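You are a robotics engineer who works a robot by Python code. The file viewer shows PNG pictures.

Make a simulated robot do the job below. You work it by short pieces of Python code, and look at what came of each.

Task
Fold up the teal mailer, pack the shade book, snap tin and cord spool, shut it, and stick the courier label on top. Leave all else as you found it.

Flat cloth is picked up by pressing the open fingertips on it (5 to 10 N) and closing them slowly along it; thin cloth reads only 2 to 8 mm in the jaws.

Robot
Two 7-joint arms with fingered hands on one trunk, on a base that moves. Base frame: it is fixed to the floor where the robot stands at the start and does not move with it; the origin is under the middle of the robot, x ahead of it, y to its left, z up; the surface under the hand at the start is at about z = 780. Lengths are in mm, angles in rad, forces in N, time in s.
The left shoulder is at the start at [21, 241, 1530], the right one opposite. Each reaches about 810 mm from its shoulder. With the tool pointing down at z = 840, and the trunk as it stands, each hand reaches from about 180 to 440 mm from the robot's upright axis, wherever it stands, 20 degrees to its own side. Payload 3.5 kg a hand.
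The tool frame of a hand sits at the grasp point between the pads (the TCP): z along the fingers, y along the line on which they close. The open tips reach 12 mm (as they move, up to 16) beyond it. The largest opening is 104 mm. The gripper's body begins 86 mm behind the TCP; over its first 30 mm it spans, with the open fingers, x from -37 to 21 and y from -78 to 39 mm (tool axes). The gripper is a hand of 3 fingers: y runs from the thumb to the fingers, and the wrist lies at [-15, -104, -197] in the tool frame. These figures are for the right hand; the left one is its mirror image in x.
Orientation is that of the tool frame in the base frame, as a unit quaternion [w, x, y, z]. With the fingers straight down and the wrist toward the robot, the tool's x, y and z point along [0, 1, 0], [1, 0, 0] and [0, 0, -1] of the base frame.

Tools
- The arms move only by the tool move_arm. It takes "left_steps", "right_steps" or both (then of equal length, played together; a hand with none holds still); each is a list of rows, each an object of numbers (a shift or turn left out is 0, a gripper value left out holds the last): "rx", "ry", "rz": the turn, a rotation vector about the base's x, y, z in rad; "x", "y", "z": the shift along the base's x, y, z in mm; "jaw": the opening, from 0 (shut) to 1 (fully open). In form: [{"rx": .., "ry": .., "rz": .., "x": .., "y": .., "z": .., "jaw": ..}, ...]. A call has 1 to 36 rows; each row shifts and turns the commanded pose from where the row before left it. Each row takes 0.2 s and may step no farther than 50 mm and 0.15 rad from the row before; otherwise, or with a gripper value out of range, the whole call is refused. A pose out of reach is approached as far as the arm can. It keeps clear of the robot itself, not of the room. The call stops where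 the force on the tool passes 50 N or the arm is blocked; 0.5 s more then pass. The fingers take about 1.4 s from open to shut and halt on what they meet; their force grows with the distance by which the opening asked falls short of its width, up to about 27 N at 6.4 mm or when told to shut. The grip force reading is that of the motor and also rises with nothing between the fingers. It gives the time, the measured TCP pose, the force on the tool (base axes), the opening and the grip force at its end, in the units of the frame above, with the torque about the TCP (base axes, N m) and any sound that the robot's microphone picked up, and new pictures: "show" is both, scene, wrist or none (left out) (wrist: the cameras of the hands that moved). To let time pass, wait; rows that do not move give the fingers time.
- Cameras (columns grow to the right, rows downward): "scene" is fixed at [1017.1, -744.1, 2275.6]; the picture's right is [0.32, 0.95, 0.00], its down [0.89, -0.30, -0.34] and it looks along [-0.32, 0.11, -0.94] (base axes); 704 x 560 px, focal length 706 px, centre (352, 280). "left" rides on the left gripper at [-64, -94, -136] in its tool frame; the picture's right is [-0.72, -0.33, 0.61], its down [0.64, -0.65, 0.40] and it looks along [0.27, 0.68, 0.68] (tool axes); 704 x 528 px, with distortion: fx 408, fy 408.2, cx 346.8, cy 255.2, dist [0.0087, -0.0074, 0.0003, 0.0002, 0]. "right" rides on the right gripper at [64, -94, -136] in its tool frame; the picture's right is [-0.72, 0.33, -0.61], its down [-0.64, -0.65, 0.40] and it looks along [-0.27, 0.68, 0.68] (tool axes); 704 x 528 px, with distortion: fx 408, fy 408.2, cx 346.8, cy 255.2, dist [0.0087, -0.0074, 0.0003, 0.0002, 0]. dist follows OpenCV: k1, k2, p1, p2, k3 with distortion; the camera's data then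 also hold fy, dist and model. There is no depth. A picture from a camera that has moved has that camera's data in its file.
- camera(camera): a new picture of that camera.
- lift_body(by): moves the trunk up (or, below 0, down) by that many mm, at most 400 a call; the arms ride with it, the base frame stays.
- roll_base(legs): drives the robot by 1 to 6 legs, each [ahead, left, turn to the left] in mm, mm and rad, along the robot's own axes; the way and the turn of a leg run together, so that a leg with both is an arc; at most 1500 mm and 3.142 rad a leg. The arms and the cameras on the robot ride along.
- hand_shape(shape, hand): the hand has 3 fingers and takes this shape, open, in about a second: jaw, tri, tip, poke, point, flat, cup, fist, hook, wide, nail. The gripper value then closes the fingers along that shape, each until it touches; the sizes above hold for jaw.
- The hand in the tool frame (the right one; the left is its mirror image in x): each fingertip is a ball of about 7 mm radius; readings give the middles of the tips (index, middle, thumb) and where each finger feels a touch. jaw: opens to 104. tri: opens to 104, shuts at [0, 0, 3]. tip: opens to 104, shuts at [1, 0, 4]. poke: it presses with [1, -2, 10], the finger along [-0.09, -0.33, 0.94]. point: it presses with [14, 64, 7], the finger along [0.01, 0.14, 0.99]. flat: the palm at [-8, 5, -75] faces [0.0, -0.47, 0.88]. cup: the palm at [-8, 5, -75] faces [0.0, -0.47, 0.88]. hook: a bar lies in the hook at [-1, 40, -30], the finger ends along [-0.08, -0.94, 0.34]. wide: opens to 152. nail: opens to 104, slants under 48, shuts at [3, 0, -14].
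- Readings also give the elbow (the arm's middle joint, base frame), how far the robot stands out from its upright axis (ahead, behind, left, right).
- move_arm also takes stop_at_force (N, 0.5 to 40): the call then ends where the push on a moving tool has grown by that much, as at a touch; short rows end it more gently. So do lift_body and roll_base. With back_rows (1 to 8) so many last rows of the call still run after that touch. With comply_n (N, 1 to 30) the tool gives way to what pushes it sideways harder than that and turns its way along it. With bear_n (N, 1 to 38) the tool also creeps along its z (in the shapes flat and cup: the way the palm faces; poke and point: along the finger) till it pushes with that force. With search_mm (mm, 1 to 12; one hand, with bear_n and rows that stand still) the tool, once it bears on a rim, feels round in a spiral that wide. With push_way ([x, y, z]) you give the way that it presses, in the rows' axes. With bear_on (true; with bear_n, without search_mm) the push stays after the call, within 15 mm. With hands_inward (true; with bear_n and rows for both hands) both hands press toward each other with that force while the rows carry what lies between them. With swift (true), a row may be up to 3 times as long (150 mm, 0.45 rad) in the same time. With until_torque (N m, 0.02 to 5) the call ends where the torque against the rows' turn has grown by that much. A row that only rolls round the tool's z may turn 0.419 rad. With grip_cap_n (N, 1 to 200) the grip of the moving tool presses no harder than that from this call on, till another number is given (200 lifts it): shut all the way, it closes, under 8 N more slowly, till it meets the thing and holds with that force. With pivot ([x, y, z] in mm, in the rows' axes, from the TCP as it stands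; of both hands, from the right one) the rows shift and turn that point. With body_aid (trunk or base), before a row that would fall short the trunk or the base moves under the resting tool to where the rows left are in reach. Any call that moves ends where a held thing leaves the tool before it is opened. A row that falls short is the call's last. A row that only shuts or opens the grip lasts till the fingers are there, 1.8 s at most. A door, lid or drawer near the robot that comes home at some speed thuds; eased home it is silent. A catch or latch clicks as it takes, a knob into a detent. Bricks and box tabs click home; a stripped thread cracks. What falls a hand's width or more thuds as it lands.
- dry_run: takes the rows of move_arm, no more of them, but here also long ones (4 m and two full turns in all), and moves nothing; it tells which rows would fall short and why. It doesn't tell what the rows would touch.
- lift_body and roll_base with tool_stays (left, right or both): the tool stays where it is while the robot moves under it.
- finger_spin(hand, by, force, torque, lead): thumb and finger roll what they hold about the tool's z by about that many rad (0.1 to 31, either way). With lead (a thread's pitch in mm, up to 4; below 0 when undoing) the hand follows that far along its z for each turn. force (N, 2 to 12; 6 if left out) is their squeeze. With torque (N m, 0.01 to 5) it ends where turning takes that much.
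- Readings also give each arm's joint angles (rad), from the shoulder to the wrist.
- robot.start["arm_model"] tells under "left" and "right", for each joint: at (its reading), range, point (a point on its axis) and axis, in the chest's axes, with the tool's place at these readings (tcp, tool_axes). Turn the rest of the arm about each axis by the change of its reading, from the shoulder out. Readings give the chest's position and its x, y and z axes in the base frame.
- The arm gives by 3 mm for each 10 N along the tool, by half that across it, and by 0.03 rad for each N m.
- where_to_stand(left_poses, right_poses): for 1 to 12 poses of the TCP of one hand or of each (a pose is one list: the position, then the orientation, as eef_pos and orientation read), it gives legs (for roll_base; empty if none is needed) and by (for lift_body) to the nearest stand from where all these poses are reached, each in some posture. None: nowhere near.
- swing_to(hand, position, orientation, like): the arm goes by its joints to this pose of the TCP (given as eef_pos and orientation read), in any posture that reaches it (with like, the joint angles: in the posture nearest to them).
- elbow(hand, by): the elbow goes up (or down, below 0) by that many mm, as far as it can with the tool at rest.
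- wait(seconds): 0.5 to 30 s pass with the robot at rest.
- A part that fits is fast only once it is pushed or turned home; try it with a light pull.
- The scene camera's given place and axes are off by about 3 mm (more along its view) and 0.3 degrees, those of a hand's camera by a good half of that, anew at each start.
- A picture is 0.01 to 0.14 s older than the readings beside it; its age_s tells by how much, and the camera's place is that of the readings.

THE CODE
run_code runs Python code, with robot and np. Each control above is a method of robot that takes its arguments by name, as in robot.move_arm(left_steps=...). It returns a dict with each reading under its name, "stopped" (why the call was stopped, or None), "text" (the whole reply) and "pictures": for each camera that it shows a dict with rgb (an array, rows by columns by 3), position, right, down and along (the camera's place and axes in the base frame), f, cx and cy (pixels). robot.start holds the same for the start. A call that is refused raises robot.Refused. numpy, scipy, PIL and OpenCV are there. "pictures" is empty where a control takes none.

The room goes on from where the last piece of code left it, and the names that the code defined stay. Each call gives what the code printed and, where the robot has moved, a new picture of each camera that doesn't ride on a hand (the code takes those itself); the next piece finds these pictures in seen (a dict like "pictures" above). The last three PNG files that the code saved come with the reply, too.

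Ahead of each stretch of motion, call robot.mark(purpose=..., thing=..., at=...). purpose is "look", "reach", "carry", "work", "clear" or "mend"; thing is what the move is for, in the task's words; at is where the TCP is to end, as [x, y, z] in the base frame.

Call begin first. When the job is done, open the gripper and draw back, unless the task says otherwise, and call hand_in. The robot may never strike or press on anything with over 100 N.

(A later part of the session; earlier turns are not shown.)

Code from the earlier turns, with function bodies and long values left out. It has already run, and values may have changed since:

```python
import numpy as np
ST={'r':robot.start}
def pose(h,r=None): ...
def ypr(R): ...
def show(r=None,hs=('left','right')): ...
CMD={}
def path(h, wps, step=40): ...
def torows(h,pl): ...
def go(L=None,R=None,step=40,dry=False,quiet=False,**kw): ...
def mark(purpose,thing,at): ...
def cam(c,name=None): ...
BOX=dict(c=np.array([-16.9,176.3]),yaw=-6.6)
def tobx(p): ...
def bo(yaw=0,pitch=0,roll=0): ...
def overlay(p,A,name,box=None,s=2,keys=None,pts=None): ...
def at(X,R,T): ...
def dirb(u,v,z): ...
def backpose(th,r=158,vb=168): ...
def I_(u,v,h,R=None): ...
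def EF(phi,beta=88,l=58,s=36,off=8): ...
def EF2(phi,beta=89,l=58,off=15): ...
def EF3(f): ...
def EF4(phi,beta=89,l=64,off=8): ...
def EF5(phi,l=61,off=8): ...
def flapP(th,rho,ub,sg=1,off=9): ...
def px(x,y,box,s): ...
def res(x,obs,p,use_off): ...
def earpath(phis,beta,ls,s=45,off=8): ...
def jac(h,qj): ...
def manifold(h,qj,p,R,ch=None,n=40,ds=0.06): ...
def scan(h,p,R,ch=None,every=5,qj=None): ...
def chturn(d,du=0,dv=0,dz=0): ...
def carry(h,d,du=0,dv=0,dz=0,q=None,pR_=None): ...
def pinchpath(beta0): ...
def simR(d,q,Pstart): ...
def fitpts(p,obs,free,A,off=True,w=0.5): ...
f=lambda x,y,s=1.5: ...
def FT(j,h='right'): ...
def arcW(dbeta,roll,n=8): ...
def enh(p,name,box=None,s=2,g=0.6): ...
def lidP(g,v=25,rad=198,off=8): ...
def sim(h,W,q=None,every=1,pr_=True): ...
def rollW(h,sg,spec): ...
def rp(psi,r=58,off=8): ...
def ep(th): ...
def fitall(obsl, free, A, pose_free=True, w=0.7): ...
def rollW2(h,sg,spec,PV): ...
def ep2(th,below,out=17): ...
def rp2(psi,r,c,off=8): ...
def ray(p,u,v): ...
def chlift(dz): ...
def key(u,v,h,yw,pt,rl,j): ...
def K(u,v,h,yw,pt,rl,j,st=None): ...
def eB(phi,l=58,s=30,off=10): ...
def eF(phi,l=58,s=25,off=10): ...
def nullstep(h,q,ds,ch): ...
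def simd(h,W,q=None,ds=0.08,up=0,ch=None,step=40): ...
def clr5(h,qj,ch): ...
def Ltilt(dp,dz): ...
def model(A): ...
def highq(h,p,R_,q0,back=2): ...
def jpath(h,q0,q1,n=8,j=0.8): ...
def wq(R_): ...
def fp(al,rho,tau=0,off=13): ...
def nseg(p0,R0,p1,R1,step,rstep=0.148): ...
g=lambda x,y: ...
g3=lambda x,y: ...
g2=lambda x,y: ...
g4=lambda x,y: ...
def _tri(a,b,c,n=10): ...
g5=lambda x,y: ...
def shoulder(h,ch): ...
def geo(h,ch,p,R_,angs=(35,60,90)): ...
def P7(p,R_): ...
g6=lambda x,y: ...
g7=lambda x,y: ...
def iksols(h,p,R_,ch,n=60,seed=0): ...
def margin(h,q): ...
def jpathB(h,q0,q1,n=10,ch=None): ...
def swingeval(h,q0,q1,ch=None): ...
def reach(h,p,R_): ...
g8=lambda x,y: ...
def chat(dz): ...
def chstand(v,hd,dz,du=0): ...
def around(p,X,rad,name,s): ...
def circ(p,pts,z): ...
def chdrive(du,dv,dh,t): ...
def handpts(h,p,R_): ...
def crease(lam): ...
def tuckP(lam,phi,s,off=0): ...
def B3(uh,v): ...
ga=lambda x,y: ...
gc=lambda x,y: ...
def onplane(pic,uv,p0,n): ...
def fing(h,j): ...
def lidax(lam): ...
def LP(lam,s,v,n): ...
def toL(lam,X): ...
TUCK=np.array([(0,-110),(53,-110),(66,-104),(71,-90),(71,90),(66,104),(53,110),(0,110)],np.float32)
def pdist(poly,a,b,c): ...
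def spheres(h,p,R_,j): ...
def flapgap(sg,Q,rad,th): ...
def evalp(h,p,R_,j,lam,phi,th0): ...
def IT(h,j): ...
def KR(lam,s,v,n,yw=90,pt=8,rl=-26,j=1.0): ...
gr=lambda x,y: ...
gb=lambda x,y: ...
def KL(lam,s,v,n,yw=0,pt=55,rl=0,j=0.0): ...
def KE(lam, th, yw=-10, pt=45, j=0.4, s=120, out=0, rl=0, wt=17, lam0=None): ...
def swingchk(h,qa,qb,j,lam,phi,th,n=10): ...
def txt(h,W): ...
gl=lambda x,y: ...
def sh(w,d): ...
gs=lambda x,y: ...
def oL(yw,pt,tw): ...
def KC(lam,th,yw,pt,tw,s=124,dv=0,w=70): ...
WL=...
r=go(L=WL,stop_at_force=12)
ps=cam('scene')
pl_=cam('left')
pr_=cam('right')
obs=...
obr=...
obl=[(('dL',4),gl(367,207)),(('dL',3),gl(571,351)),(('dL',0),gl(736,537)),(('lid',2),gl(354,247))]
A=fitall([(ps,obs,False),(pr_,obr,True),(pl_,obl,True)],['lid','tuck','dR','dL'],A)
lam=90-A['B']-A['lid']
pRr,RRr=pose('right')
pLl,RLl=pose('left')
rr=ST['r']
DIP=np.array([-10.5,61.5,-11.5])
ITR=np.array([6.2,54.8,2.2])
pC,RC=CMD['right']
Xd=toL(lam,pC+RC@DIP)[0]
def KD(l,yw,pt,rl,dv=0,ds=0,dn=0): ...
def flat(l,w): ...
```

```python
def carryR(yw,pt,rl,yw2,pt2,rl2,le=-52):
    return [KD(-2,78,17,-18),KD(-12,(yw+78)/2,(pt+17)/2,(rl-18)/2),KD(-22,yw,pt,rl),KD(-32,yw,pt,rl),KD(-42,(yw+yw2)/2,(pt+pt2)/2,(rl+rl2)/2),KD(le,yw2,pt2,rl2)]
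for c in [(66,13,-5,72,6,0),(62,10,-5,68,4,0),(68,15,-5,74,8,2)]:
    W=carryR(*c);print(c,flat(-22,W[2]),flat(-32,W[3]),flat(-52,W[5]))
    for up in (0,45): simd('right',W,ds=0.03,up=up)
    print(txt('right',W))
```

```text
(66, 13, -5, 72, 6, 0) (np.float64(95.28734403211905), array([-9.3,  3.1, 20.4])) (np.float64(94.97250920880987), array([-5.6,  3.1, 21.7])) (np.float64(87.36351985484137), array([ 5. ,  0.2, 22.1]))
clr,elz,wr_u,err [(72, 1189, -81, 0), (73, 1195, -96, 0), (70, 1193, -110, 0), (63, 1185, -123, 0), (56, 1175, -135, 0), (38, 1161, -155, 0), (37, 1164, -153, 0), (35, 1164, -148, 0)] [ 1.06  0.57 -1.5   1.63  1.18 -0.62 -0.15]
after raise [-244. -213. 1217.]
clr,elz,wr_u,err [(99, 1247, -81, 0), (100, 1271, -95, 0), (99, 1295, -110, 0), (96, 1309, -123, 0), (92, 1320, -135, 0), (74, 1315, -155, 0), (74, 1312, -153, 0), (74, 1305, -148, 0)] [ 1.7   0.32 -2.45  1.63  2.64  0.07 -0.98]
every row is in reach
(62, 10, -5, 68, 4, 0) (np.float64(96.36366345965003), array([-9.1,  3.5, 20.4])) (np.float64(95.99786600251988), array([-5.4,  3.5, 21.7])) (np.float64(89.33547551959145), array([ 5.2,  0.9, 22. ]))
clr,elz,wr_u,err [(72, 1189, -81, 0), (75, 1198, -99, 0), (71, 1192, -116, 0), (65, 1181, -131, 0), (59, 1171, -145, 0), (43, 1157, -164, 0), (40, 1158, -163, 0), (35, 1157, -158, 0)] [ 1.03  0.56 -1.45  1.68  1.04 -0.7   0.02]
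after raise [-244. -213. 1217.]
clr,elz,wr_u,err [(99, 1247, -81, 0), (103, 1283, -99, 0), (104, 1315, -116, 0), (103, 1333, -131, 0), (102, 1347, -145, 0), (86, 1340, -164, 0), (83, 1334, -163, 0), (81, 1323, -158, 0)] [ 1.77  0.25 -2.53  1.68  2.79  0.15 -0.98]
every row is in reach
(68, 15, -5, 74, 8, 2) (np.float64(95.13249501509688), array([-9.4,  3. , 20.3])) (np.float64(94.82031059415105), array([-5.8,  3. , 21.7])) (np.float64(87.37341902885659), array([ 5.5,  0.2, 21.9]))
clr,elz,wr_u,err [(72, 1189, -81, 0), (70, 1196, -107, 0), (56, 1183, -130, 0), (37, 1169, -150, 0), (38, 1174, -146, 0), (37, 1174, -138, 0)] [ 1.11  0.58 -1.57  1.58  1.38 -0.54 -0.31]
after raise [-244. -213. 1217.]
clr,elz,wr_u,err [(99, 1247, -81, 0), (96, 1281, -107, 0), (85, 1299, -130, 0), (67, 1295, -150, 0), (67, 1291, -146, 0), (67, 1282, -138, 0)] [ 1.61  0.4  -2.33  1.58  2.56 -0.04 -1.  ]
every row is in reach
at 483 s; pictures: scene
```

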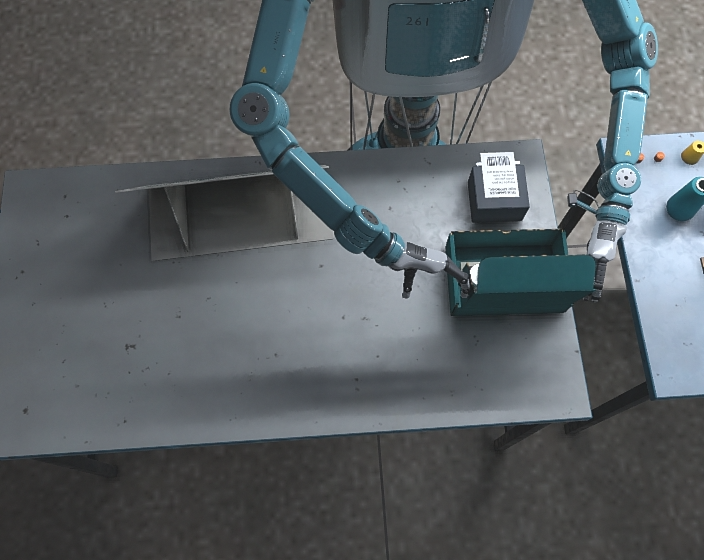

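```python
DIPL=np.array([-6,37.,-11]);pC,RC=CMD['left'];Xl=toL(lam,pC+RC@DIPL)[0];print(Xl);lam0=lam
def KDL(l,yw,pt,tw=18,dv=0,ds=0,dn=0,j=0.5):
    R_=oL(yw-0.6,pt,tw);return (at(LP(l,Xl[0]+ds,Xl[1]+dv,Xl[2]+dn),R_,DIPL),R_,j)
sched=[(6,0.15,-1.5),(2,0.35,-2.5),(-4,0.6,-2.5),(-11,0.85,-2.5),(-18,1,-2)]
WR=[KD(l,82+(66-82)*f,18+(13-18)*f,-23+18*f,dv=2.5*f,ds=ds) for l,f,ds in sched]
WL=[KDL(l,-3,43+8*f,dv=-2.5*f,ds=ds) for l,f,ds in sched]
print(len(path('left',WL)),len(path('right',WR)))
for (l,f,ds),wl,wr in zip(sched,WL,WR): print(l,evalp('left',*wl,l,56,160)[1].split('|')[1],'|',evalp('right',*wr,l,56,160)[1].split('|')[1])
d=go(L=WL,R=WR,dry=True)
if 'every row is in reach' in d['text'] and 'short' not in d['text'] and len(path('left',WL))==len(path('right',WR)):
    mark('work','teal mailer: lid',KDL(-52,-10,45)[0])
    r=go(L=WL,R=WR,stop_at_force=12)
    ps=cam('scene');pl_=cam('left');pr_=cam('right');A.update(dL=95,dR=95,lid=90-A['B']+18)
    overlay(ps,A,'s.png',(400,210,660,340),4,keys=['lid','tuck','dR','dL','F','B']);overlay(pl_,A,'l.png',s=1.5,keys=['lid','tuck','dR','dL','oL']);overlay(pr_,A,'r.png',s=1.6,keys=['lid','tuck','dR','dL','oR'])
```

```text
[ 90.1872095  118.40205474  14.77368713]
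5 5
6  tuck 43.1 m12 lid -1.5 i36 box 32 t36 |  tuck 14.3 m12 lid 3.1 m36 box 105 i36
2  tuck 42.6 m12 lid -1.5 i36 box 30 t36 |  tuck 11.7 m12 lid 4.2 m36 box 104 i36
-4  tuck 40.9 m12 lid -1.0 i36 box 27 t36 |  tuck 8.7 m12 lid 6.1 m36 box 103 i36
-11  tuck 38.9 m11 lid -0.2 i36 box 23 t36 |  tuck 6.7 m12 lid 5.1 m24 box 100 i36
-18  tuck 35.1 m0 lid 1.0 i36 box 19 t36 |  tuck 6.0 m13 lid 3.2 m15 box 96 i36
left pred clr [492, 492, 491, 490, 489] maxerr 0 elbow [-507.  472. 1027.] q [ 0.13  0.37 -0.11  1.37 -0.85  0.31  0.96] sh-wr 486
right pred clr [71, 78, 83, 79, 70] maxerr 0 elbow [-262. -242. 1200.] q [ 1.23  0.57 -1.62  1.6   1.08 -0.45  0.05] sh-wr 446
5 rows; every row is in reach
left fingertips at the last pose, as now bent (base frame): [[703.0, -149.0, 924.0], [713.0, -137.0, 929.0], [677.0, -111.0, 877.0]]
right fingertips at the last pose, as now bent (base frame): [[594.0, -363.0, 960.0], [608.0, -373.0, 960.0], [525.0, -452.0, 936.0]]
t 486.8 stopped: None {}
L [-27.4 427.9 903.5] ypr [-15.7  50.   13.6] F [-0.5  1.9  1.3] w 52.6 gf 0.1 jaw el [-504.  466. 1027.] clr 490
   tips [[-6.8, 410.4, 924.8], [-1.7, 426.5, 928.4], [-44.1, 440.1, 876.8]] q [0.13, 0.34, -0.08, 1.35, -0.9, 0.35, 0.98]
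R [-65.  122.9 951.3] ypr [65.2 13.  -5.1] F [-0.6 -0.9  0.3] w 103.2 gf 0.0 jaw el [-257. -243. 1205.] clr 72
   tips [[-47.6, 176.5, 960.1], [-31.3, 170.9, 961.6], [-88.1, 69.6, 935.7]] q [1.25, 0.57, -1.66, 1.59, 1.07, -0.42, 0.09]
   extra {'left_touch': [[-16.5, 46.1, -34.9], None, None], 'right_touch': [None, [-8.7, 72.6, -10.5], None], "left joints allow a turn about the tool's z of": [4.538, -0.698], "right joints allow a turn about the tool's z of": [2.618, 0.0], 'stops so far': 1}
at 487 s; pictures: scene, s.png, l.png, r.png
```

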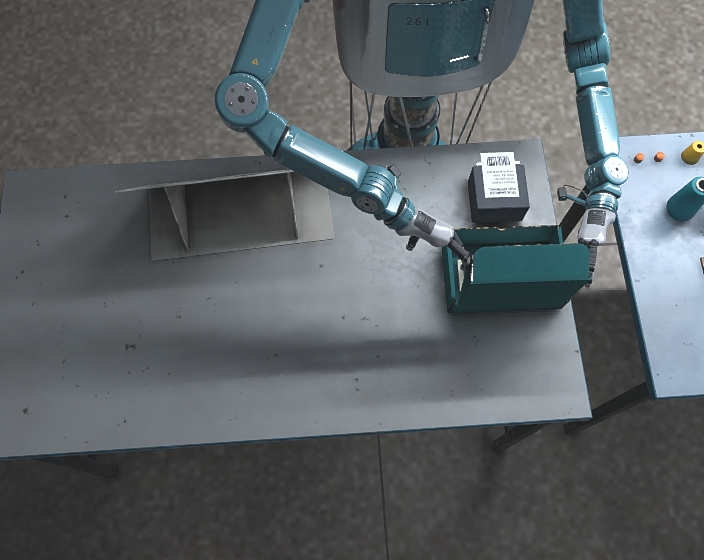

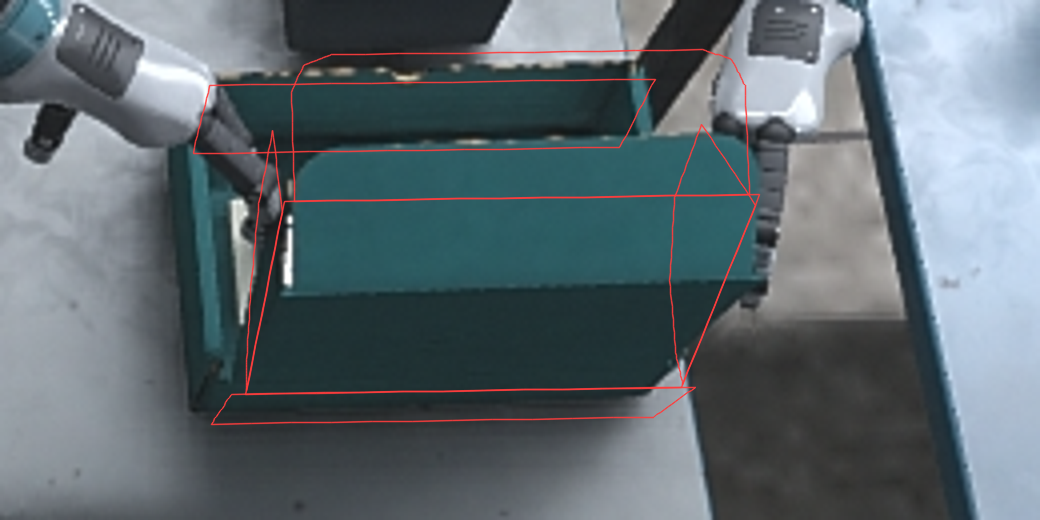

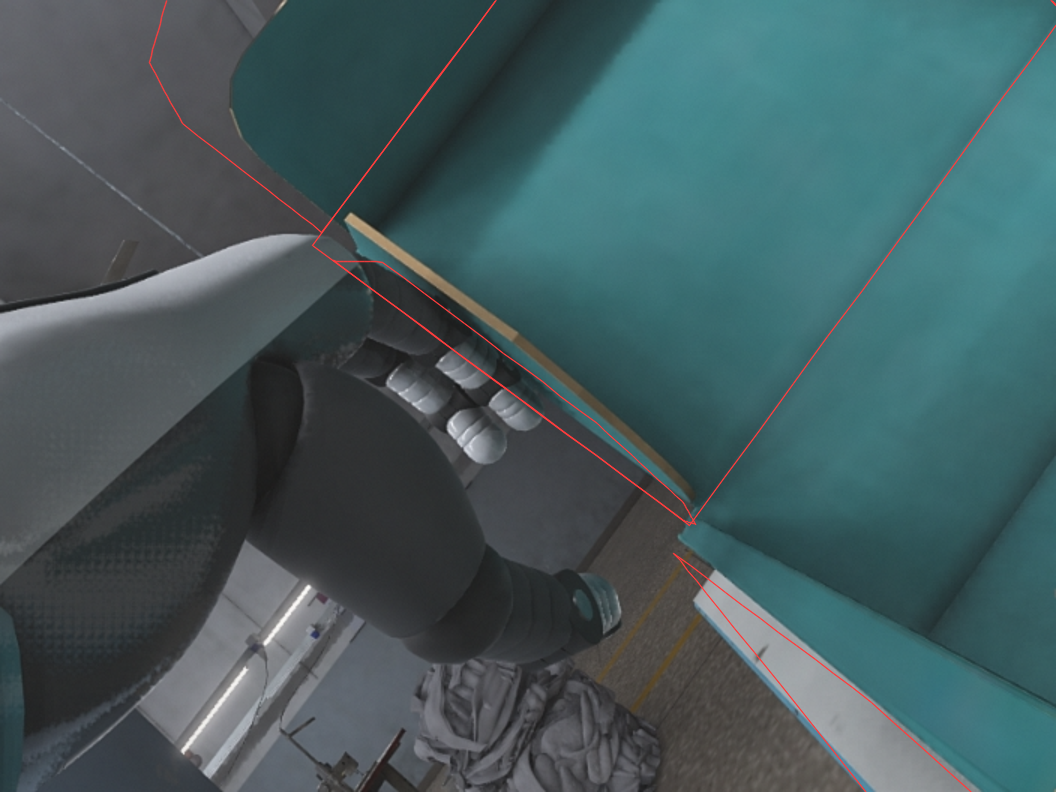

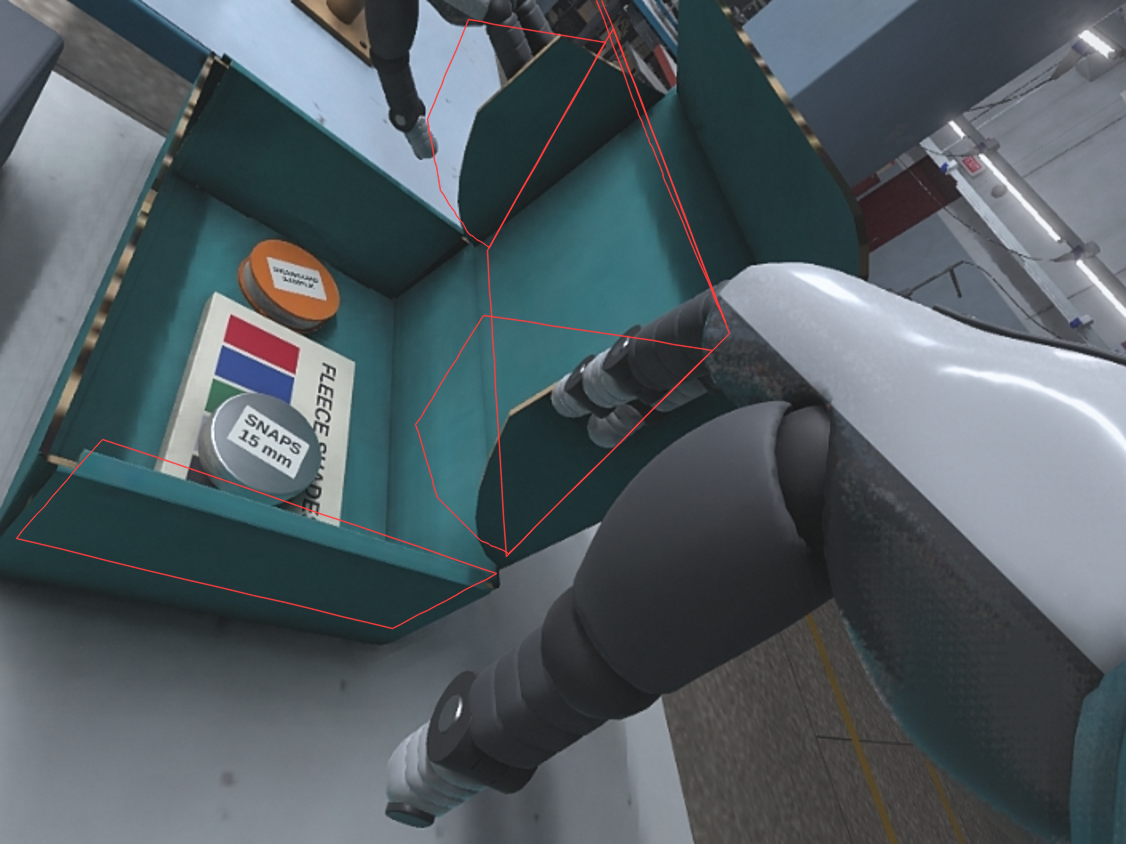

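```python
obs=[(('B',0),gs(193,411)),(('F',2),gs(638,64)),(('tuck',0),gs(293,294)),(('tuck',7),gs(755,282)),(('tuck',4),gs(722,135)),(('tuck',3),gs(335,148))]
obr=[(('oR',1),gr(383,644)),(('dR',3),gr(511,412)),(('lid',2),gr(678,88)),(('dL',4),gr(560,36)),(('dL',3),gr(477,109)),(('F',1),gr(48,457)),(('F',2),gr(208,55)),(('dR',0),gr(510,562))]
obl=[(('dL',4),gl(349,216)),(('dL',3),gl(517,338)),(('dL',0),gl(692,513))]
A.update(lid=3,dR=70,dL=85);BOX['c']=BOX['c']+[-10,-10]
A=fitall([(ps,obs,False),(pr_,obr,True),(pl_,obl,True)],['F','B','lid','tuck','dR','dL'],A)
lam=90-A['B']-A['lid'];HB=(tobx(model(A)['lid'][0])-[0,0,781.2])[[0,2]];print('lam',lam,HB)
pRr,RRr=pose('right');pLl,RLl=pose('left');rr=ST['r']
print('R touch',[toL(lam,pRr+RRr@np.array(t)).round(1) for t in rr['right_touch'] if t],'tips',toL(lam,pRr+np.array(rr['right_fingertips'])@RRr.T).round(1))
print('L touch',toL(lam,pLl+RLl@np.array(rr['left_touch'][0])).round(1),toL(lam,pLl+np.array(rr['left_fingertips'])@RLl.T).round(1))
overlay(ps,A,'s.png',(400,200,660,340),4,keys=['lid','tuck','dR','dL','F','B']);overlay(pl_,A,'l.png',s=1.5,keys=['lid','tuck','dR','dL','oL']);overlay(pr_,A,'r.png',s=1.6,keys=['lid','tuck','dR','dL','oR','F','B'])
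```

```text
c [-75.  286.7] yaw 0.88 {'F': 85.7, 'B': 82.3, 'lid': 5.3, 'tuck': 58.0, 'dR': 102.8, 'dL': 94.9} off [ 0.8 -2.4 -0.4  0.3  1.6  0.6] res [ 1.6  0.7 -1.2 -0.3  0.1  1.3 -0.1 -0.6 -0.7 -0.   0.4  0.6  0.6 -1.7
 -0.3 -0.1 -0.3  0.   0.  -0.5  0.3 -0.3 -0.9  0.4  0.4  0.  -1.   2.2
 -0.5 -0.9  2.1  0.2  1.1  0.4 -0.3 -0.1  0.5  0.1  0.4 -0.3]
lam 2.3957008877768367 [91.35398183 76.30068847]
R touch [array([[ 118.9, -105.1,   53.6]])] tips [[  99.8 -110.6   69.9]
 [ 102.  -116.4   53.7]
 [  73.6 -216.8  111. ]]
L touch [[ 96.2 111.2  51.3]] [[ 66.3 122.7  24. ]
 [ 70.2 138.7  18.8]
 [ 16.8 153.   58.8]]
at 487 s; pictures: s.png, l.png, r.png
```

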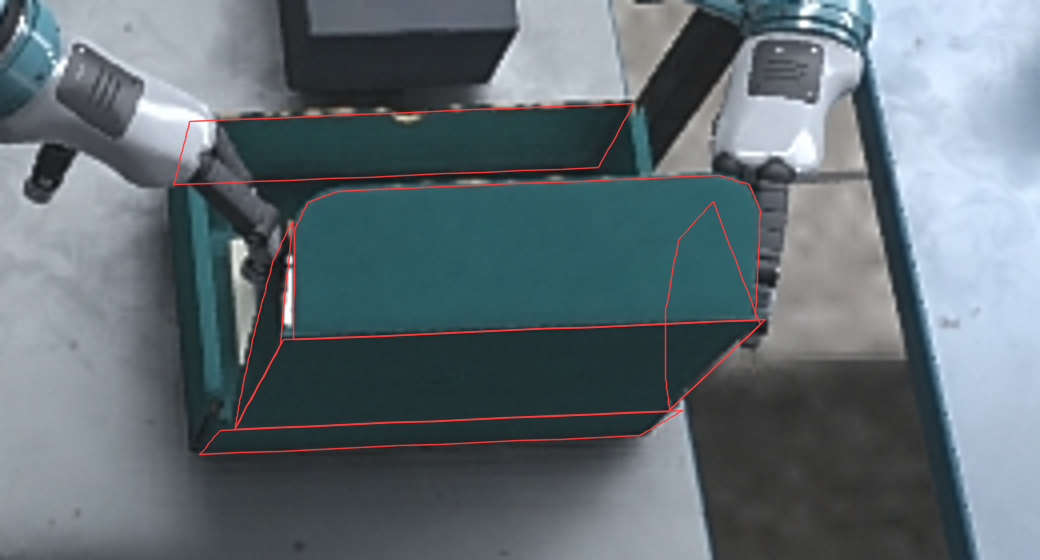

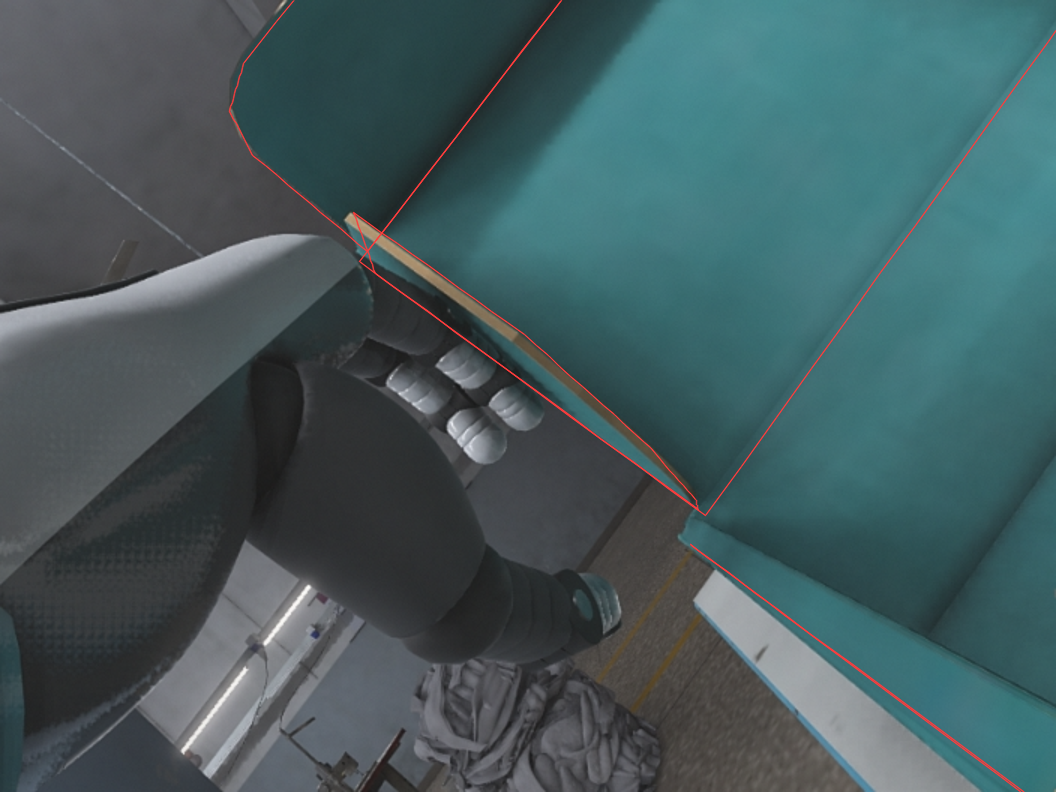

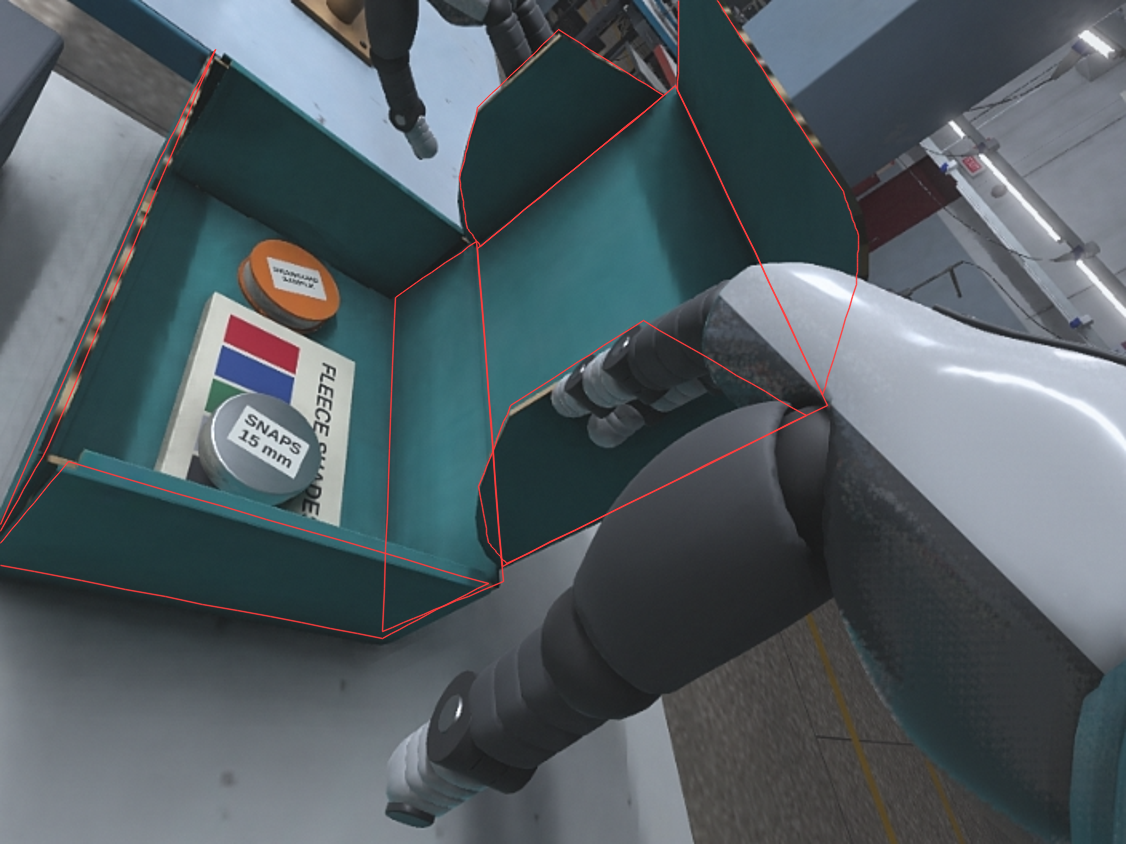

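```python
HB=np.array([90.5,76.4]);lam=2.6
def TT(h,j): return fing(h,j)['t'][-1,:3]
def cup(l,yw,pt,tw,j,vt=121,ds=0,dn=0,s0=162,n0=-10):
    R_=oL(yw,pt,tw);p=at(LP(l,s0+ds,0,n0+dn),R_,IT('left',j))
    p=p+dirb(0,1,0)*(vt-toL(l,p+R_@TT('left',j))[0,1]);return (p,R_,j)
def rep(l,w,phi=57,th0=60):
    X,rad,nm=spheres('left',*w);Q=toL(l,X);f=np.radians(phi)
    gt=pdist(TUCK,(Q[:,0]-159)*np.cos(f)+Q[:,2]*np.sin(f),Q[:,1],-(Q[:,0]-159)*np.sin(f)+Q[:,2]*np.cos(f))-rad
    return f"idx {Q[36].round()} mid {Q[73].round()} th {Q[110].round()} | tuckgap tip {gt[24:37].min():.1f} shank {gt[:24].min():.1f} mid {gt[37:74].min():.1f} thumb {gt[74:111].min():.0f} palm {gt[111:].min():.0f} | "+evalp('left',*w,l,phi,th0)[1]
for yw,pt,tw,j in [(-6,42,25,0.72),(-8,38,22,0.75),(-8,35,22,0.8),(-10,40,18,0.8)]:
    print((yw,pt,tw,j));print('  ',rep(lam,cup(lam,yw,pt,tw,j)))
    for l,p2 in [(-18,pt+12),(-38,pt+22)]: print('  ',rep(l,cup(l,yw,p2,tw,j)))
```

```text
(-6, 42, 25, 0.72)
   idx [162.  72. -10.] mid [167.  87. -16.] th [108. 121.  43.] | tuckgap tip 0.1 shank 0.4 mid 9.4 thumb 37 palm 6 | th 60 gap 7.4 by t36 s 108 w 40 | tuck 0.1 i32 lid 0.1 i32 box 101 t36
   idx [162.  74. -10.] mid [165.  88. -17.] th [115. 121.  51.] | tuckgap tip 0.9 shank 4.1 mid 9.5 thumb 28 palm 13 | th 60 gap 11.3 by t36 s 115 w 47 | tuck 0.9 i33 lid 0.9 i33 box 86 t36
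   idx [162.  75. -10.] mid [164.  89. -17.] th [126. 121.  59.] | tuckgap tip 1.5 shank 7.1 mid 9.3 thumb 20 palm 26 | th 60 gap 15.2 by t36 s 126 w 54 | tuck 1.5 i34 lid 1.5 i34 box 55 t36
(-8, 38, 22, 0.75)
   idx [162.  73. -10.] mid [166.  87. -16.] th [108. 121.  49.] | tuckgap tip 0.4 shank 2.3 mid 9.3 thumb 34 palm 8 | th 60 gap 10.5 by t36 s 108 w 46 | tuck 0.4 i32 lid 0.4 i32 box 102 t36
   idx [162.  74. -10.] mid [164.  89. -17.] th [117. 121.  57.] | tuckgap tip 1.1 shank 5.0 mid 9.2 thumb 27 palm 17 | th 60 gap 14.3 by t36 s 117 w 52 | tuck 1.1 i33 lid 1.1 i33 box 85 t36
   idx [162.  76. -10.] mid [163.  90. -17.] th [128. 121.  65.] | tuckgap tip 1.7 shank 7.9 mid 9.0 thumb 20 palm 30 | th 60 gap 18.1 by t36 s 128 w 59 | tuck 1.7 i34 lid 1.7 i34 box 53 t36
(-8, 35, 22, 0.8)
   idx [162.  70. -10.] mid [166.  84. -17.] th [109. 121.  56.] | tuckgap tip 0.4 shank 2.6 mid 9.4 thumb 33 palm 10 | th 60 gap 13.6 by t36 s 109 w 51 | tuck 0.4 i32 lid 0.4 i32 box 103 t36
   idx [162.  71. -10.] mid [164.  86. -17.] th [118. 121.  63.] | tuckgap tip 1.1 shank 5.3 mid 9.3 thumb 26 palm 20 | th 60 gap 17.4 by t36 s 118 w 58 | tuck 1.1 i33 lid 1.1 i33 box 85 t36
   idx [162.  73. -10.] mid [163.  87. -17.] th [131. 121.  70.] | tuckgap tip 1.7 shank 8.2 mid 9.0 thumb 19 palm 32 | th 60 gap 21.0 by t35 s 133 w 64 | tuck 1.7 i34 lid 1.7 i34 box 52 t36
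(-10, 40, 18, 0.8)
   idx [162.  74. -10.] mid [165.  89. -16.] th [101. 121.  52.] | tuckgap tip -0.1 shank -0.1 mid 8.7 thumb 41 palm 6 | th 60 gap 11.8 by t36 s 101 w 48 | tuck -0.1 i2 lid -0.1 i32 box 95 t36
   idx [162.  77. -10.] mid [164.  91. -16.] th [110. 121.  61.] | tuckgap tip 0.8 shank 3.7 mid 8.6 thumb 34 palm 14 | th 60 gap 16.2 by t36 s 110 w 56 | tuck 0.8 i33 lid 0.8 i33 box 77 t36
   idx [162.  79. -10.] mid [162.  93. -16.] th [122. 121.  70.] | tuckgap tip 1.4 shank 6.7 mid 8.2 thumb 26 palm 26 | th 60 gap 20.5 by t31 s 132 w 65 | tuck 1.4 i34 lid 1.4 i34 box 45 t36
at 487 s; pictures: none, as the robot has not moved
```

```python
CU=dict(yw=-7,pt=42,tw=24,j=0.71)
def cupth(th,ds=0,wf=45):
    t=np.radians(th);w0=cup(lam,**CU);Q=toL(lam,w0[0]+w0[1]@TT('left',CU['j']))[0];wf=Q[2]
    vt=115+wf*np.cos(t)+9*np.sin(t);nt=wf*np.sin(t)-9*np.cos(t)
    return cup(lam,**CU,vt=vt,ds=ds,dn=nt-wf)
p,R_=CMD['left']
WL=[(p+dirb(3,22,3),R_,0.55),(p+dirb(4,44,22),oL(-4,48,20),0.62),(p+dirb(12,52,55),oL(-6,44,22),0.71),sh(cupth(48,ds=6),dirb(0,12,0))]+[cupth(th,ds=ds) for th,ds in [(50,6),(62,5),(75,4),(86,3),(95,3)]]
for k,w in enumerate(path('left',WL)): print(k,rep(lam,w,57,50))
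pR,RR=CMD['right'];Xd=toL(lam,pR+RR@DIP)[0];print(Xd)
def carry(ls):
    L_=[];R__=[]
    for l,ds in ls:
        f=(lam-l)/(lam+40);L_.append(cup(l,CU['yw'],42+24*f,24,0.71,vt=120,ds=ds))
        R__.append(KD(l,65+2*f,13-9*f,-5,dv=-4))
    return L_,R__
CL_,CR_=carry([(-3,-2),(-10,-3),(-18,-3),(-26,-3),(-33,-3),(-40,-3)])
print(txt('left',WL+CL_),txt('right',CR_));simd('right',CR_,ds=0.03)
for l,wl,wr in zip((-3,-10,-18,-26,-33,-40),CL_,CR_): print(l,rep(l,wl,57,85),'\n    R',evalp('right',*wr,l,57,80)[1])
```

```text
0 idx [ 72. 145.  20.] mid [ 76. 160.  16.] th [ 19. 176.  59.] | tuckgap tip 80.4 shank 76.7 mid 70.0 thumb 147 palm 87 | th 72 gap 0.1 by i7 s 104 w 74 | tuck 70.0 m12 lid 27.5 i36 box 40 cam0
1 idx [ 92. 165.  17.] mid [ 96. 180.  12.] th [ 36. 200.  62.] | tuckgap tip 74.4 shank 72.0 mid 70.6 thumb 141 palm 83 | th 55 gap 0.7 by i9 s 122 w 76 | tuck 70.6 m12 lid 44.1 i36 box 70 cam0
2 idx [126. 169.   7.] mid [130. 183.   1.] th [ 69. 213.  59.] | tuckgap tip 57.0 shank 56.5 mid 62.5 thumb 124 palm 71 | th 50 gap 16.2 by i16 s 147 w 59 | tuck 56.5 i12 lid 45.6 i36 box 103 t36
3 idx [147. 142. -10.] mid [151. 156. -16.] th [ 91. 187.  42.] | tuckgap tip 23.3 shank 23.4 mid 36.3 thumb 86 palm 39 | th 50 gap 13.8 by i24 s 158 w 20 | tuck 23.3 i25 lid 18.2 i27 box 103 t36
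4 idx [168. 114. -27.] mid [173. 129. -33.] th [114. 162.  25.] | tuckgap tip 16.1 shank 16.4 mid 31.5 thumb 49 palm 22 | th 52 gap 0.6 by t21 s 138 w 64 | tuck 16.1 i25 lid 15.5 i25 box 112 t36
5 idx [168. 101. -26.] mid [173. 116. -32.] th [114. 149.  27.] | tuckgap tip 14.7 shank 14.8 mid 26.5 thumb 39 palm 14 | th 64 gap 0.5 by t21 s 138 w 56 | tuck 14.0 palm0 lid 14.7 i26 box 109 t36
6 idx [167.  95. -19.] mid [172. 109. -25.] th [113. 143.  33.] | tuckgap tip 9.8 shank 10.0 mid 19.9 thumb 38 palm 12 | th 72 gap 0.0 by t21 s 137 w 58 | tuck 9.8 i29 lid 9.8 i29 box 107 t36
7 idx [166.  87. -14.] mid [171. 101. -20.] th [112. 135.  39.] | tuckgap tip 5.6 shank 6.3 mid 14.7 thumb 38 palm 10 | th 50 gap 0.8 by t36 s 112 w 42 | tuck 5.6 i32 lid 5.6 i32 box 105 t36
8 idx [165.  79. -11.] mid [170.  93. -17.] th [111. 127.  42.] | tuckgap tip 2.9 shank 3.8 mid 11.5 thumb 36 palm 8 | th 50 gap 8.6 by t36 s 111 w 40 | tuck 2.9 i33 lid 2.9 i33 box 104 t36
9 idx [165.  73.  -9.] mid [170.  87. -16.] th [111. 120.  43.] | tuckgap tip 2.1 shank 3.1 mid 10.4 thumb 35 palm 9 | th 50 gap 14.6 by t36 s 111 w 36 | tuck 2.1 i34 lid 2.1 i34 box 104 t36
[ 117.62911366 -116.18683423   56.5318127 ]
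every row is in reach every row is in reach
clr,elz,wr_u,err [(67, 1204, -134, 0), (59, 1196, -145, 0), (50, 1188, -157, 0), (41, 1179, -167, 0), (32, 1171, -173, 0), (24, 1163, -179, 0)] [ 1.06  0.57 -1.57  1.71  0.84 -0.64  0.17]
-3 idx [160.  73. -10.] mid [164.  87. -16.] th [108. 120.  45.] | tuckgap tip -1.1 shank 0.6 mid 8.6 thumb 35 palm 6 | th 96 gap 0.6 by t36 s 108 w 44 | tuck -1.1 i31 lid -1.1 i31 box 97 t36 
    R th 99 gap 0.7 by i36 s 101 w 69 | tuck 28.6 m10 lid 45.3 m24 box 90 i36
-10 idx [159.  73. -10.] mid [163.  87. -17.] th [109. 120.  47.] | tuckgap tip -1.5 shank 0.8 mid 8.3 thumb 32 palm 7 | th 96 gap 0.9 by t36 s 109 w 47 | tuck -1.5 i31 lid -1.5 i31 box 91 t36 
    R th 98 gap 0.3 by i36 s 103 w 71 | tuck 25.1 m9 lid 43.0 m12 box 82 i36
-18 idx [159.  74. -10.] mid [162.  88. -17.] th [113. 120.  51.] | tuckgap tip -1.0 shank 1.9 mid 8.5 thumb 29 palm 11 | th 95 gap 0.3 by t25 s 132 w 60 | tuck -1.0 i31 lid -1.0 i31 box 83 t36 
    R th 98 gap 0.8 by m24 s 122 w 52 | tuck 21.5 m8 lid 37.9 m12 box 70 i36
-26 idx [159.  74. -10.] mid [162.  89. -17.] th [116. 120.  53.] | tuckgap tip -0.6 shank 2.9 mid 8.6 thumb 26 palm 15 | th 95 gap 0.6 by t27 s 132 w 60 | tuck -0.6 i32 lid -0.6 i32 box 73 t36 
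    R th 98 gap 0.6 by m24 s 121 w 52 | tuck 18.7 m8 lid 33.0 m12 box 56 i36
-33 idx [159.  75. -10.] mid [161.  89. -17.] th [119. 120.  56.] | tuckgap tip -0.3 shank 3.8 mid 8.6 thumb 23 palm 19 | th 95 gap 0.8 by t29 s 132 w 60 | tuck -0.3 i32 lid -0.3 i32 box 61 t36 
    R th 99 gap 0.3 by m15 s 140 w 41 | tuck 16.8 m7 lid 28.7 m10 box 43 i36
-40 idx [159.  76. -10.] mid [161.  90. -17.] th [122. 120.  58.] | tuckgap tip -0.0 shank 4.7 mid 8.6 thumb 21 palm 23 | th 95 gap 1.1 by t31 s 132 w 60 | tuck -0.0 i32 lid -0.0 i32 box 48 t36 
    R th 101 gap 0.1 by m13 s 142 w 36 | tuck 15.3 m7 lid 23.6 m8 box 29 i36
at 487 s; pictures: scene
```

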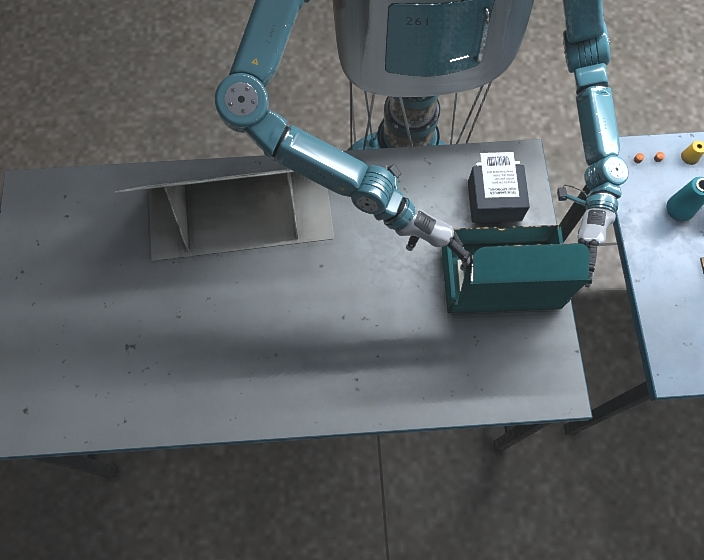

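```python
PLs=path('left',WL);n=len(PLs);print(n)
WR=[KD(lam,65,13,-5,dv=dv,ds=ds,dn=dn) for dv,ds,dn in [(-10,0,0),(-22,1,-3),(-28,4,-12),(-28,5,-17),(-28,5,-18),(-26,5,-18),(-20,5,-16),(-14,5,-15),(-9,5,-15),(-6,5,-15)]]
print(len(path('right',WR)))
for w in WR[3:]: print(evalp('right',*w,lam,57,55)[1])
d=go(L=WL,R=WR,dry=True)
if 'every row is in reach' in d['text'] and 'short' not in d['text']:
    mark('mend','teal mailer: lid and dust flaps',WL[-1][0])
    r=go(L=WL[:3],R=WR[:3],quiet=True)
    r=go(L=WL[3:],R=WR[3:],stop_at_force=7)
    ps=cam('scene');pl_=cam('left');pr_=cam('right');A.update(dL=95,dR=95)
    overlay(ps,A,'s.png',(400,200,660,340),4,keys=['lid','tuck','dR','dL','F','B']);overlay(pl_,A,'l.png',s=1.5,keys=['lid','tuck','dR','dL','oL']);overlay(pr_,A,'r.png',s=1.6,keys=['lid','tuck','dR','dL','oR'])
```

```text
10
10
th 76 gap 0.7 by i36 s 105 w 54 | tuck 35.3 m12 lid 37.5 m24 box 100 i36
th 75 gap 0.0 by i36 s 105 w 53 | tuck 35.0 m12 lid 36.7 m24 box 100 i36
th 78 gap 0.8 by i36 s 105 w 53 | tuck 33.4 m12 lid 35.5 m24 box 100 i36
th 84 gap 0.1 by i36 s 105 w 53 | tuck 29.5 m12 lid 34.2 m27 box 100 i36
th 55 gap 1.3 by m36 s 107 w 40 | tuck 25.7 m12 lid 32.6 m36 box 100 i36
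th 55 gap 5.4 by m36 s 107 w 37 | tuck 22.7 m12 lid 31.1 m36 box 100 i36
th 55 gap 7.8 by m36 s 107 w 35 | tuck 21.2 m12 lid 30.4 m36 box 100 i36
left pred clr [511, 531, 546, 523, 501, 488, 481, 473, 465, 458] maxerr 0 elbow [-413.  602. 1180.] q [ 0.88  0.96 -1.29  1.66 -0.67 -0.29  1.58] sh-wr 434
right pred clr [73, 76, 82, 85, 85, 85, 85, 85, 85, 85] maxerr 0 elbow [-253. -238. 1220.] q [ 1.31  0.56 -1.72  1.53  1.26 -0.38 -0.06] sh-wr 458
10 rows; every row is in reach
left fingertips at the last pose, as now bent (base frame): [[721.0, -204.0, 1015.0], [731.0, -191.0, 1019.0], [693.0, -156.0, 976.0]]
right fingertips at the last pose, as now bent (base frame): [[608.0, -372.0, 965.0], [622.0, -381.0, 966.0], [539.0, -463.0, 940.0]]
t 493.7 stopped: stopped in row 7 (left hand): the force on the tool changed by as much as was asked; the commanded pose now lies on the row's line, as far along as the tool got {}
L [   4.7  391.5 1003.7] ypr [-24.2  40.7  15.8] F [ 1.4 -0.8  5.1] w 54.6 gf 6.1 jaw el [-418.  600. 1174.] clr 463
   tips [[29.2, 367.9, 1023.1], [31.6, 385.3, 1026.3], [-12.2, 406.6, 981.9]] q [0.84, 0.96, -1.22, 1.65, -0.72, -0.26, 1.6]
R [-48.2 114.5 954.7] ypr [65.7 13.1 -5.1] F [ 1.  -1.5 -0.8] w 103.8 gf 0.1 jaw el [-255. -240. 1220.] clr 83
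   tips [[-30.3, 170.5, 965.2], [-15.0, 162.9, 965.1], [-70.8, 61.0, 939.0]] q [1.32, 0.56, -1.73, 1.53, 1.26, -0.37, -0.05]
   extra {'left_touch': [[-8.1, 34.1, 4.9], None, [-3.3, -29.0, 2.5]], 'right_touch': [[10.3, 67.1, 6.3], None, None], "left joints allow a turn about the tool's z of": [4.887, -5.411], "right joints allow a turn about the tool's z of": [0.0, 0.0], 'stops so far': 1, 'stopped in row 7 (left hand)': "the force on the tool changed by as much as was asked; the commanded pose now lies on the row's line, as far along as the tool got"}
at 494 s; pictures: scene, s.png, l.png, r.png
```

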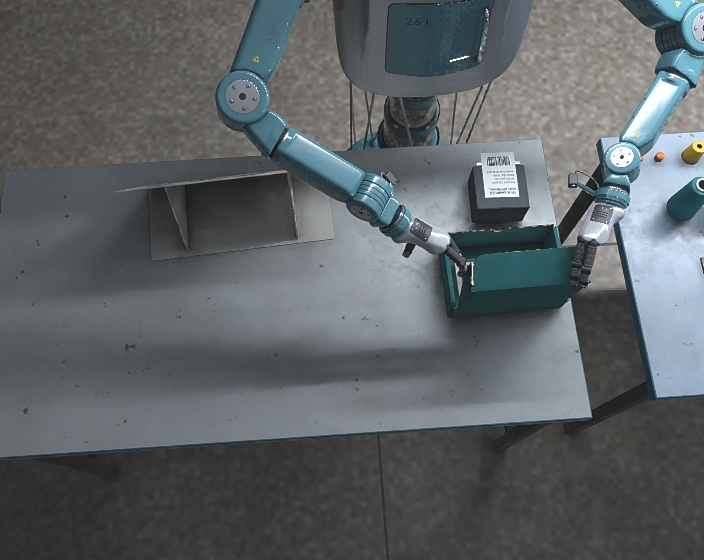

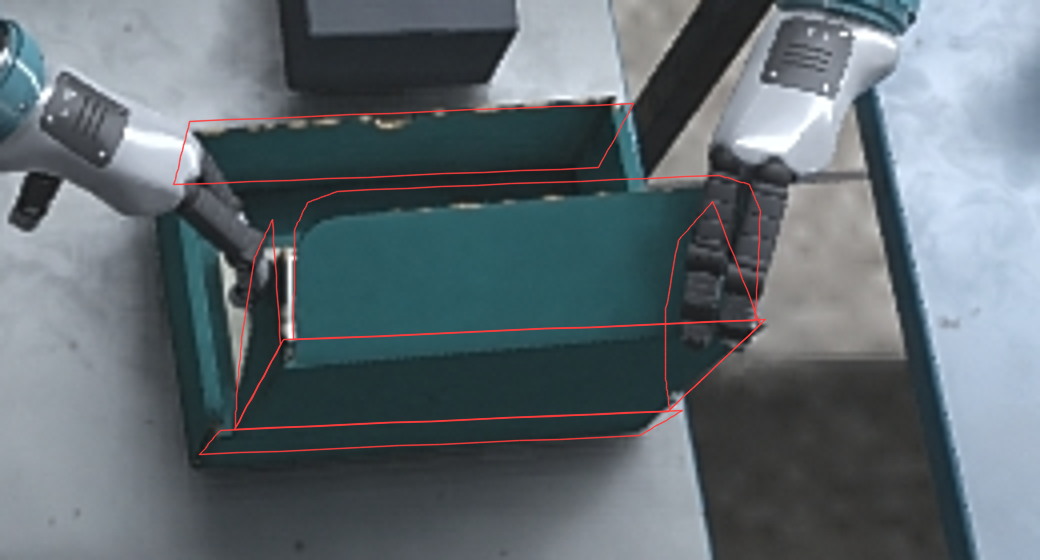

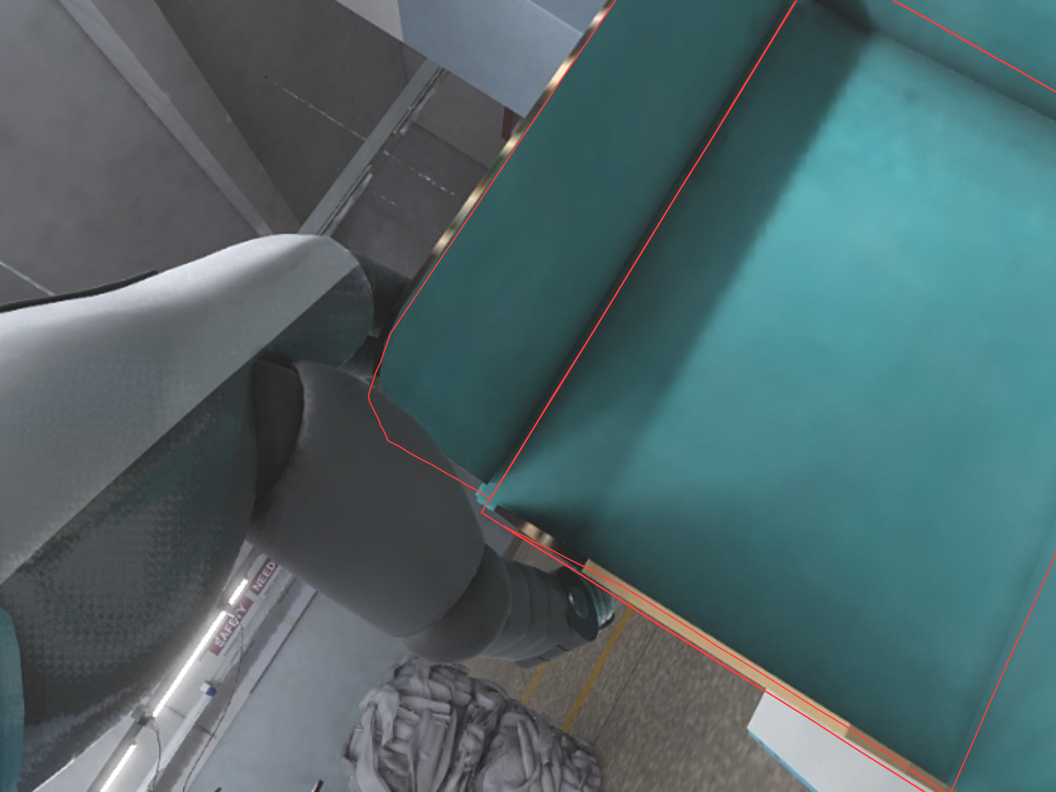

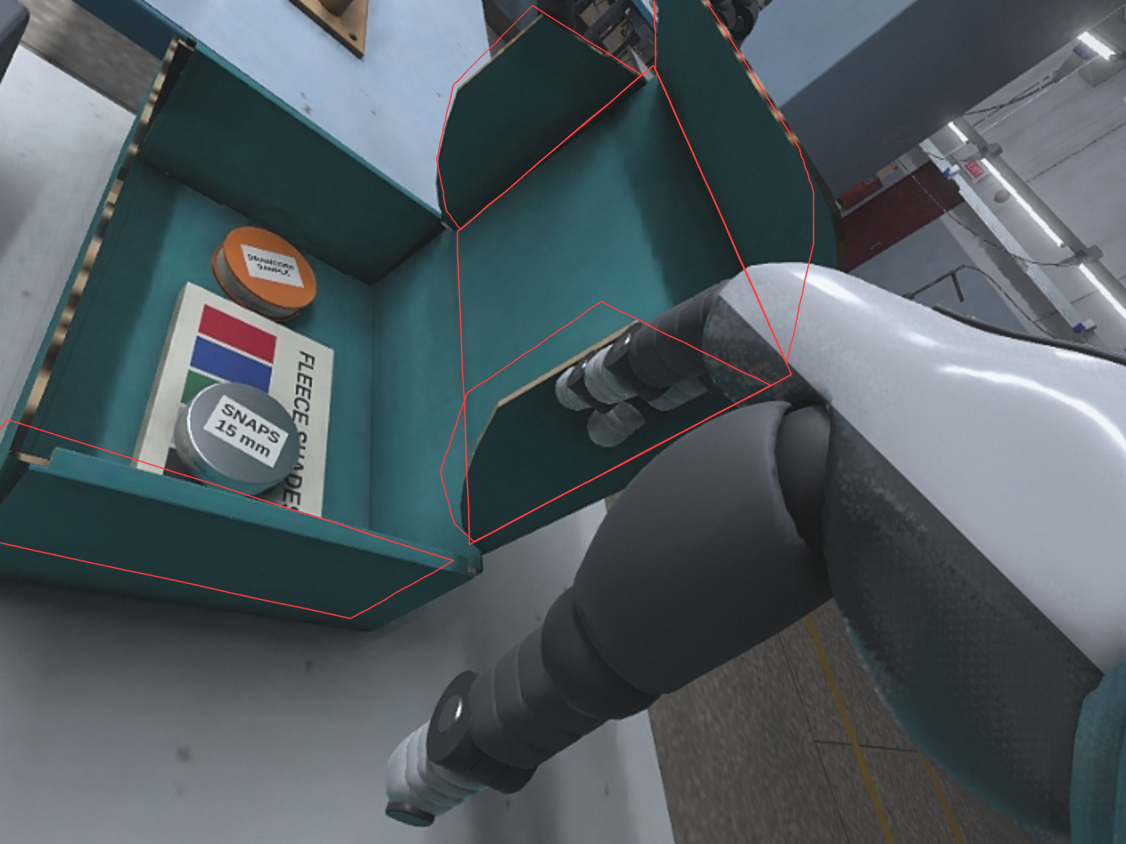

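```python
print(ST['r']['text'])
print([w[2] for w in WL])
print([round(x.get('jaw',-1),2) for x in torows('left',path('left',WL))])
```

```text
clock: 493.7
left_eef_pos: [708.6, -172.3, 1003.7]
left_orientation: [0.261, 0.866, 0.339, 0.259]
left_ft_force: [1.1, -1.2, 5.1]
left_moment: [-0.07, -0.06, -0.09]
left_width: 54.6
left_finger_force: 6.1
left_shape: jaw
left_fingertips: [[-5.7, 38.5, 4.4], [11.4, 33.8, 2.3], [0.7, -31.3, 3.2]]
left_touch: [[-8.1, 34.1, 4.9], -, [-3.3, -29.0, 2.5]]
left_joint angles: [0.84, 0.956, -1.223, 1.648, -0.717, -0.257, 1.6]
left_elbow: [366.3, 151.4, 1173.8]
right_eef_pos: [576.4, -421.4, 954.7]
right_orientation: [0.082, 0.346, 0.93, 0.091]
right_ft_force: [0.5, -1.7, -0.8]
right_moment: [-0.02, 0.0, 0.0]
right_width: 103.8
right_finger_force: 0.1
right_shape: jaw
right_fingertips: [[5.7, 59.4, 2.5], [-11.3, 58.4, 3.9], [0.0, -60.1, 2.2]]
right_touch: [[10.3, 67.1, 6.3], -, -]
right_joint angles: [1.319, 0.56, -1.728, 1.531, 1.257, -0.37, -0.052]
right_elbow: [274.4, -699.5, 1220.2]
left joints allow a turn about the tool's z of: [4.887, -5.411]
right joints allow a turn about the tool's z of: [0.0, 0.0]
trunk travel left (down, up): [-403.0, 351.0]
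robot x, y, heading: [72.8, -261.1, -0.237]
stands out: [636.0, 240.0, 543.0, 446.0]
chest position: [95.5, -266.4, 1308.7]
chest axes: [[0.9703, -0.2344, -0.0599], [0.2348, 0.972, 0.0002], [0.0582, -0.0142, 0.9982]]
stops so far: 1
stopped in row 7 (left hand): the force on the tool changed by as much as was asked; the commanded pose now lies on the row's line, as far along as the tool got
[0.55, 0.62, 0.71, 0.71, 0.71, 0.71, 0.71, 0.71, 0.71]
[0.55, 0.55, 0.55, 0.62, 0.71, 0.71, 0.71, 0.71, 0.71, 0.71, 0.71, 0.71]
at 494 s; pictures: none, as the robot has not moved
```

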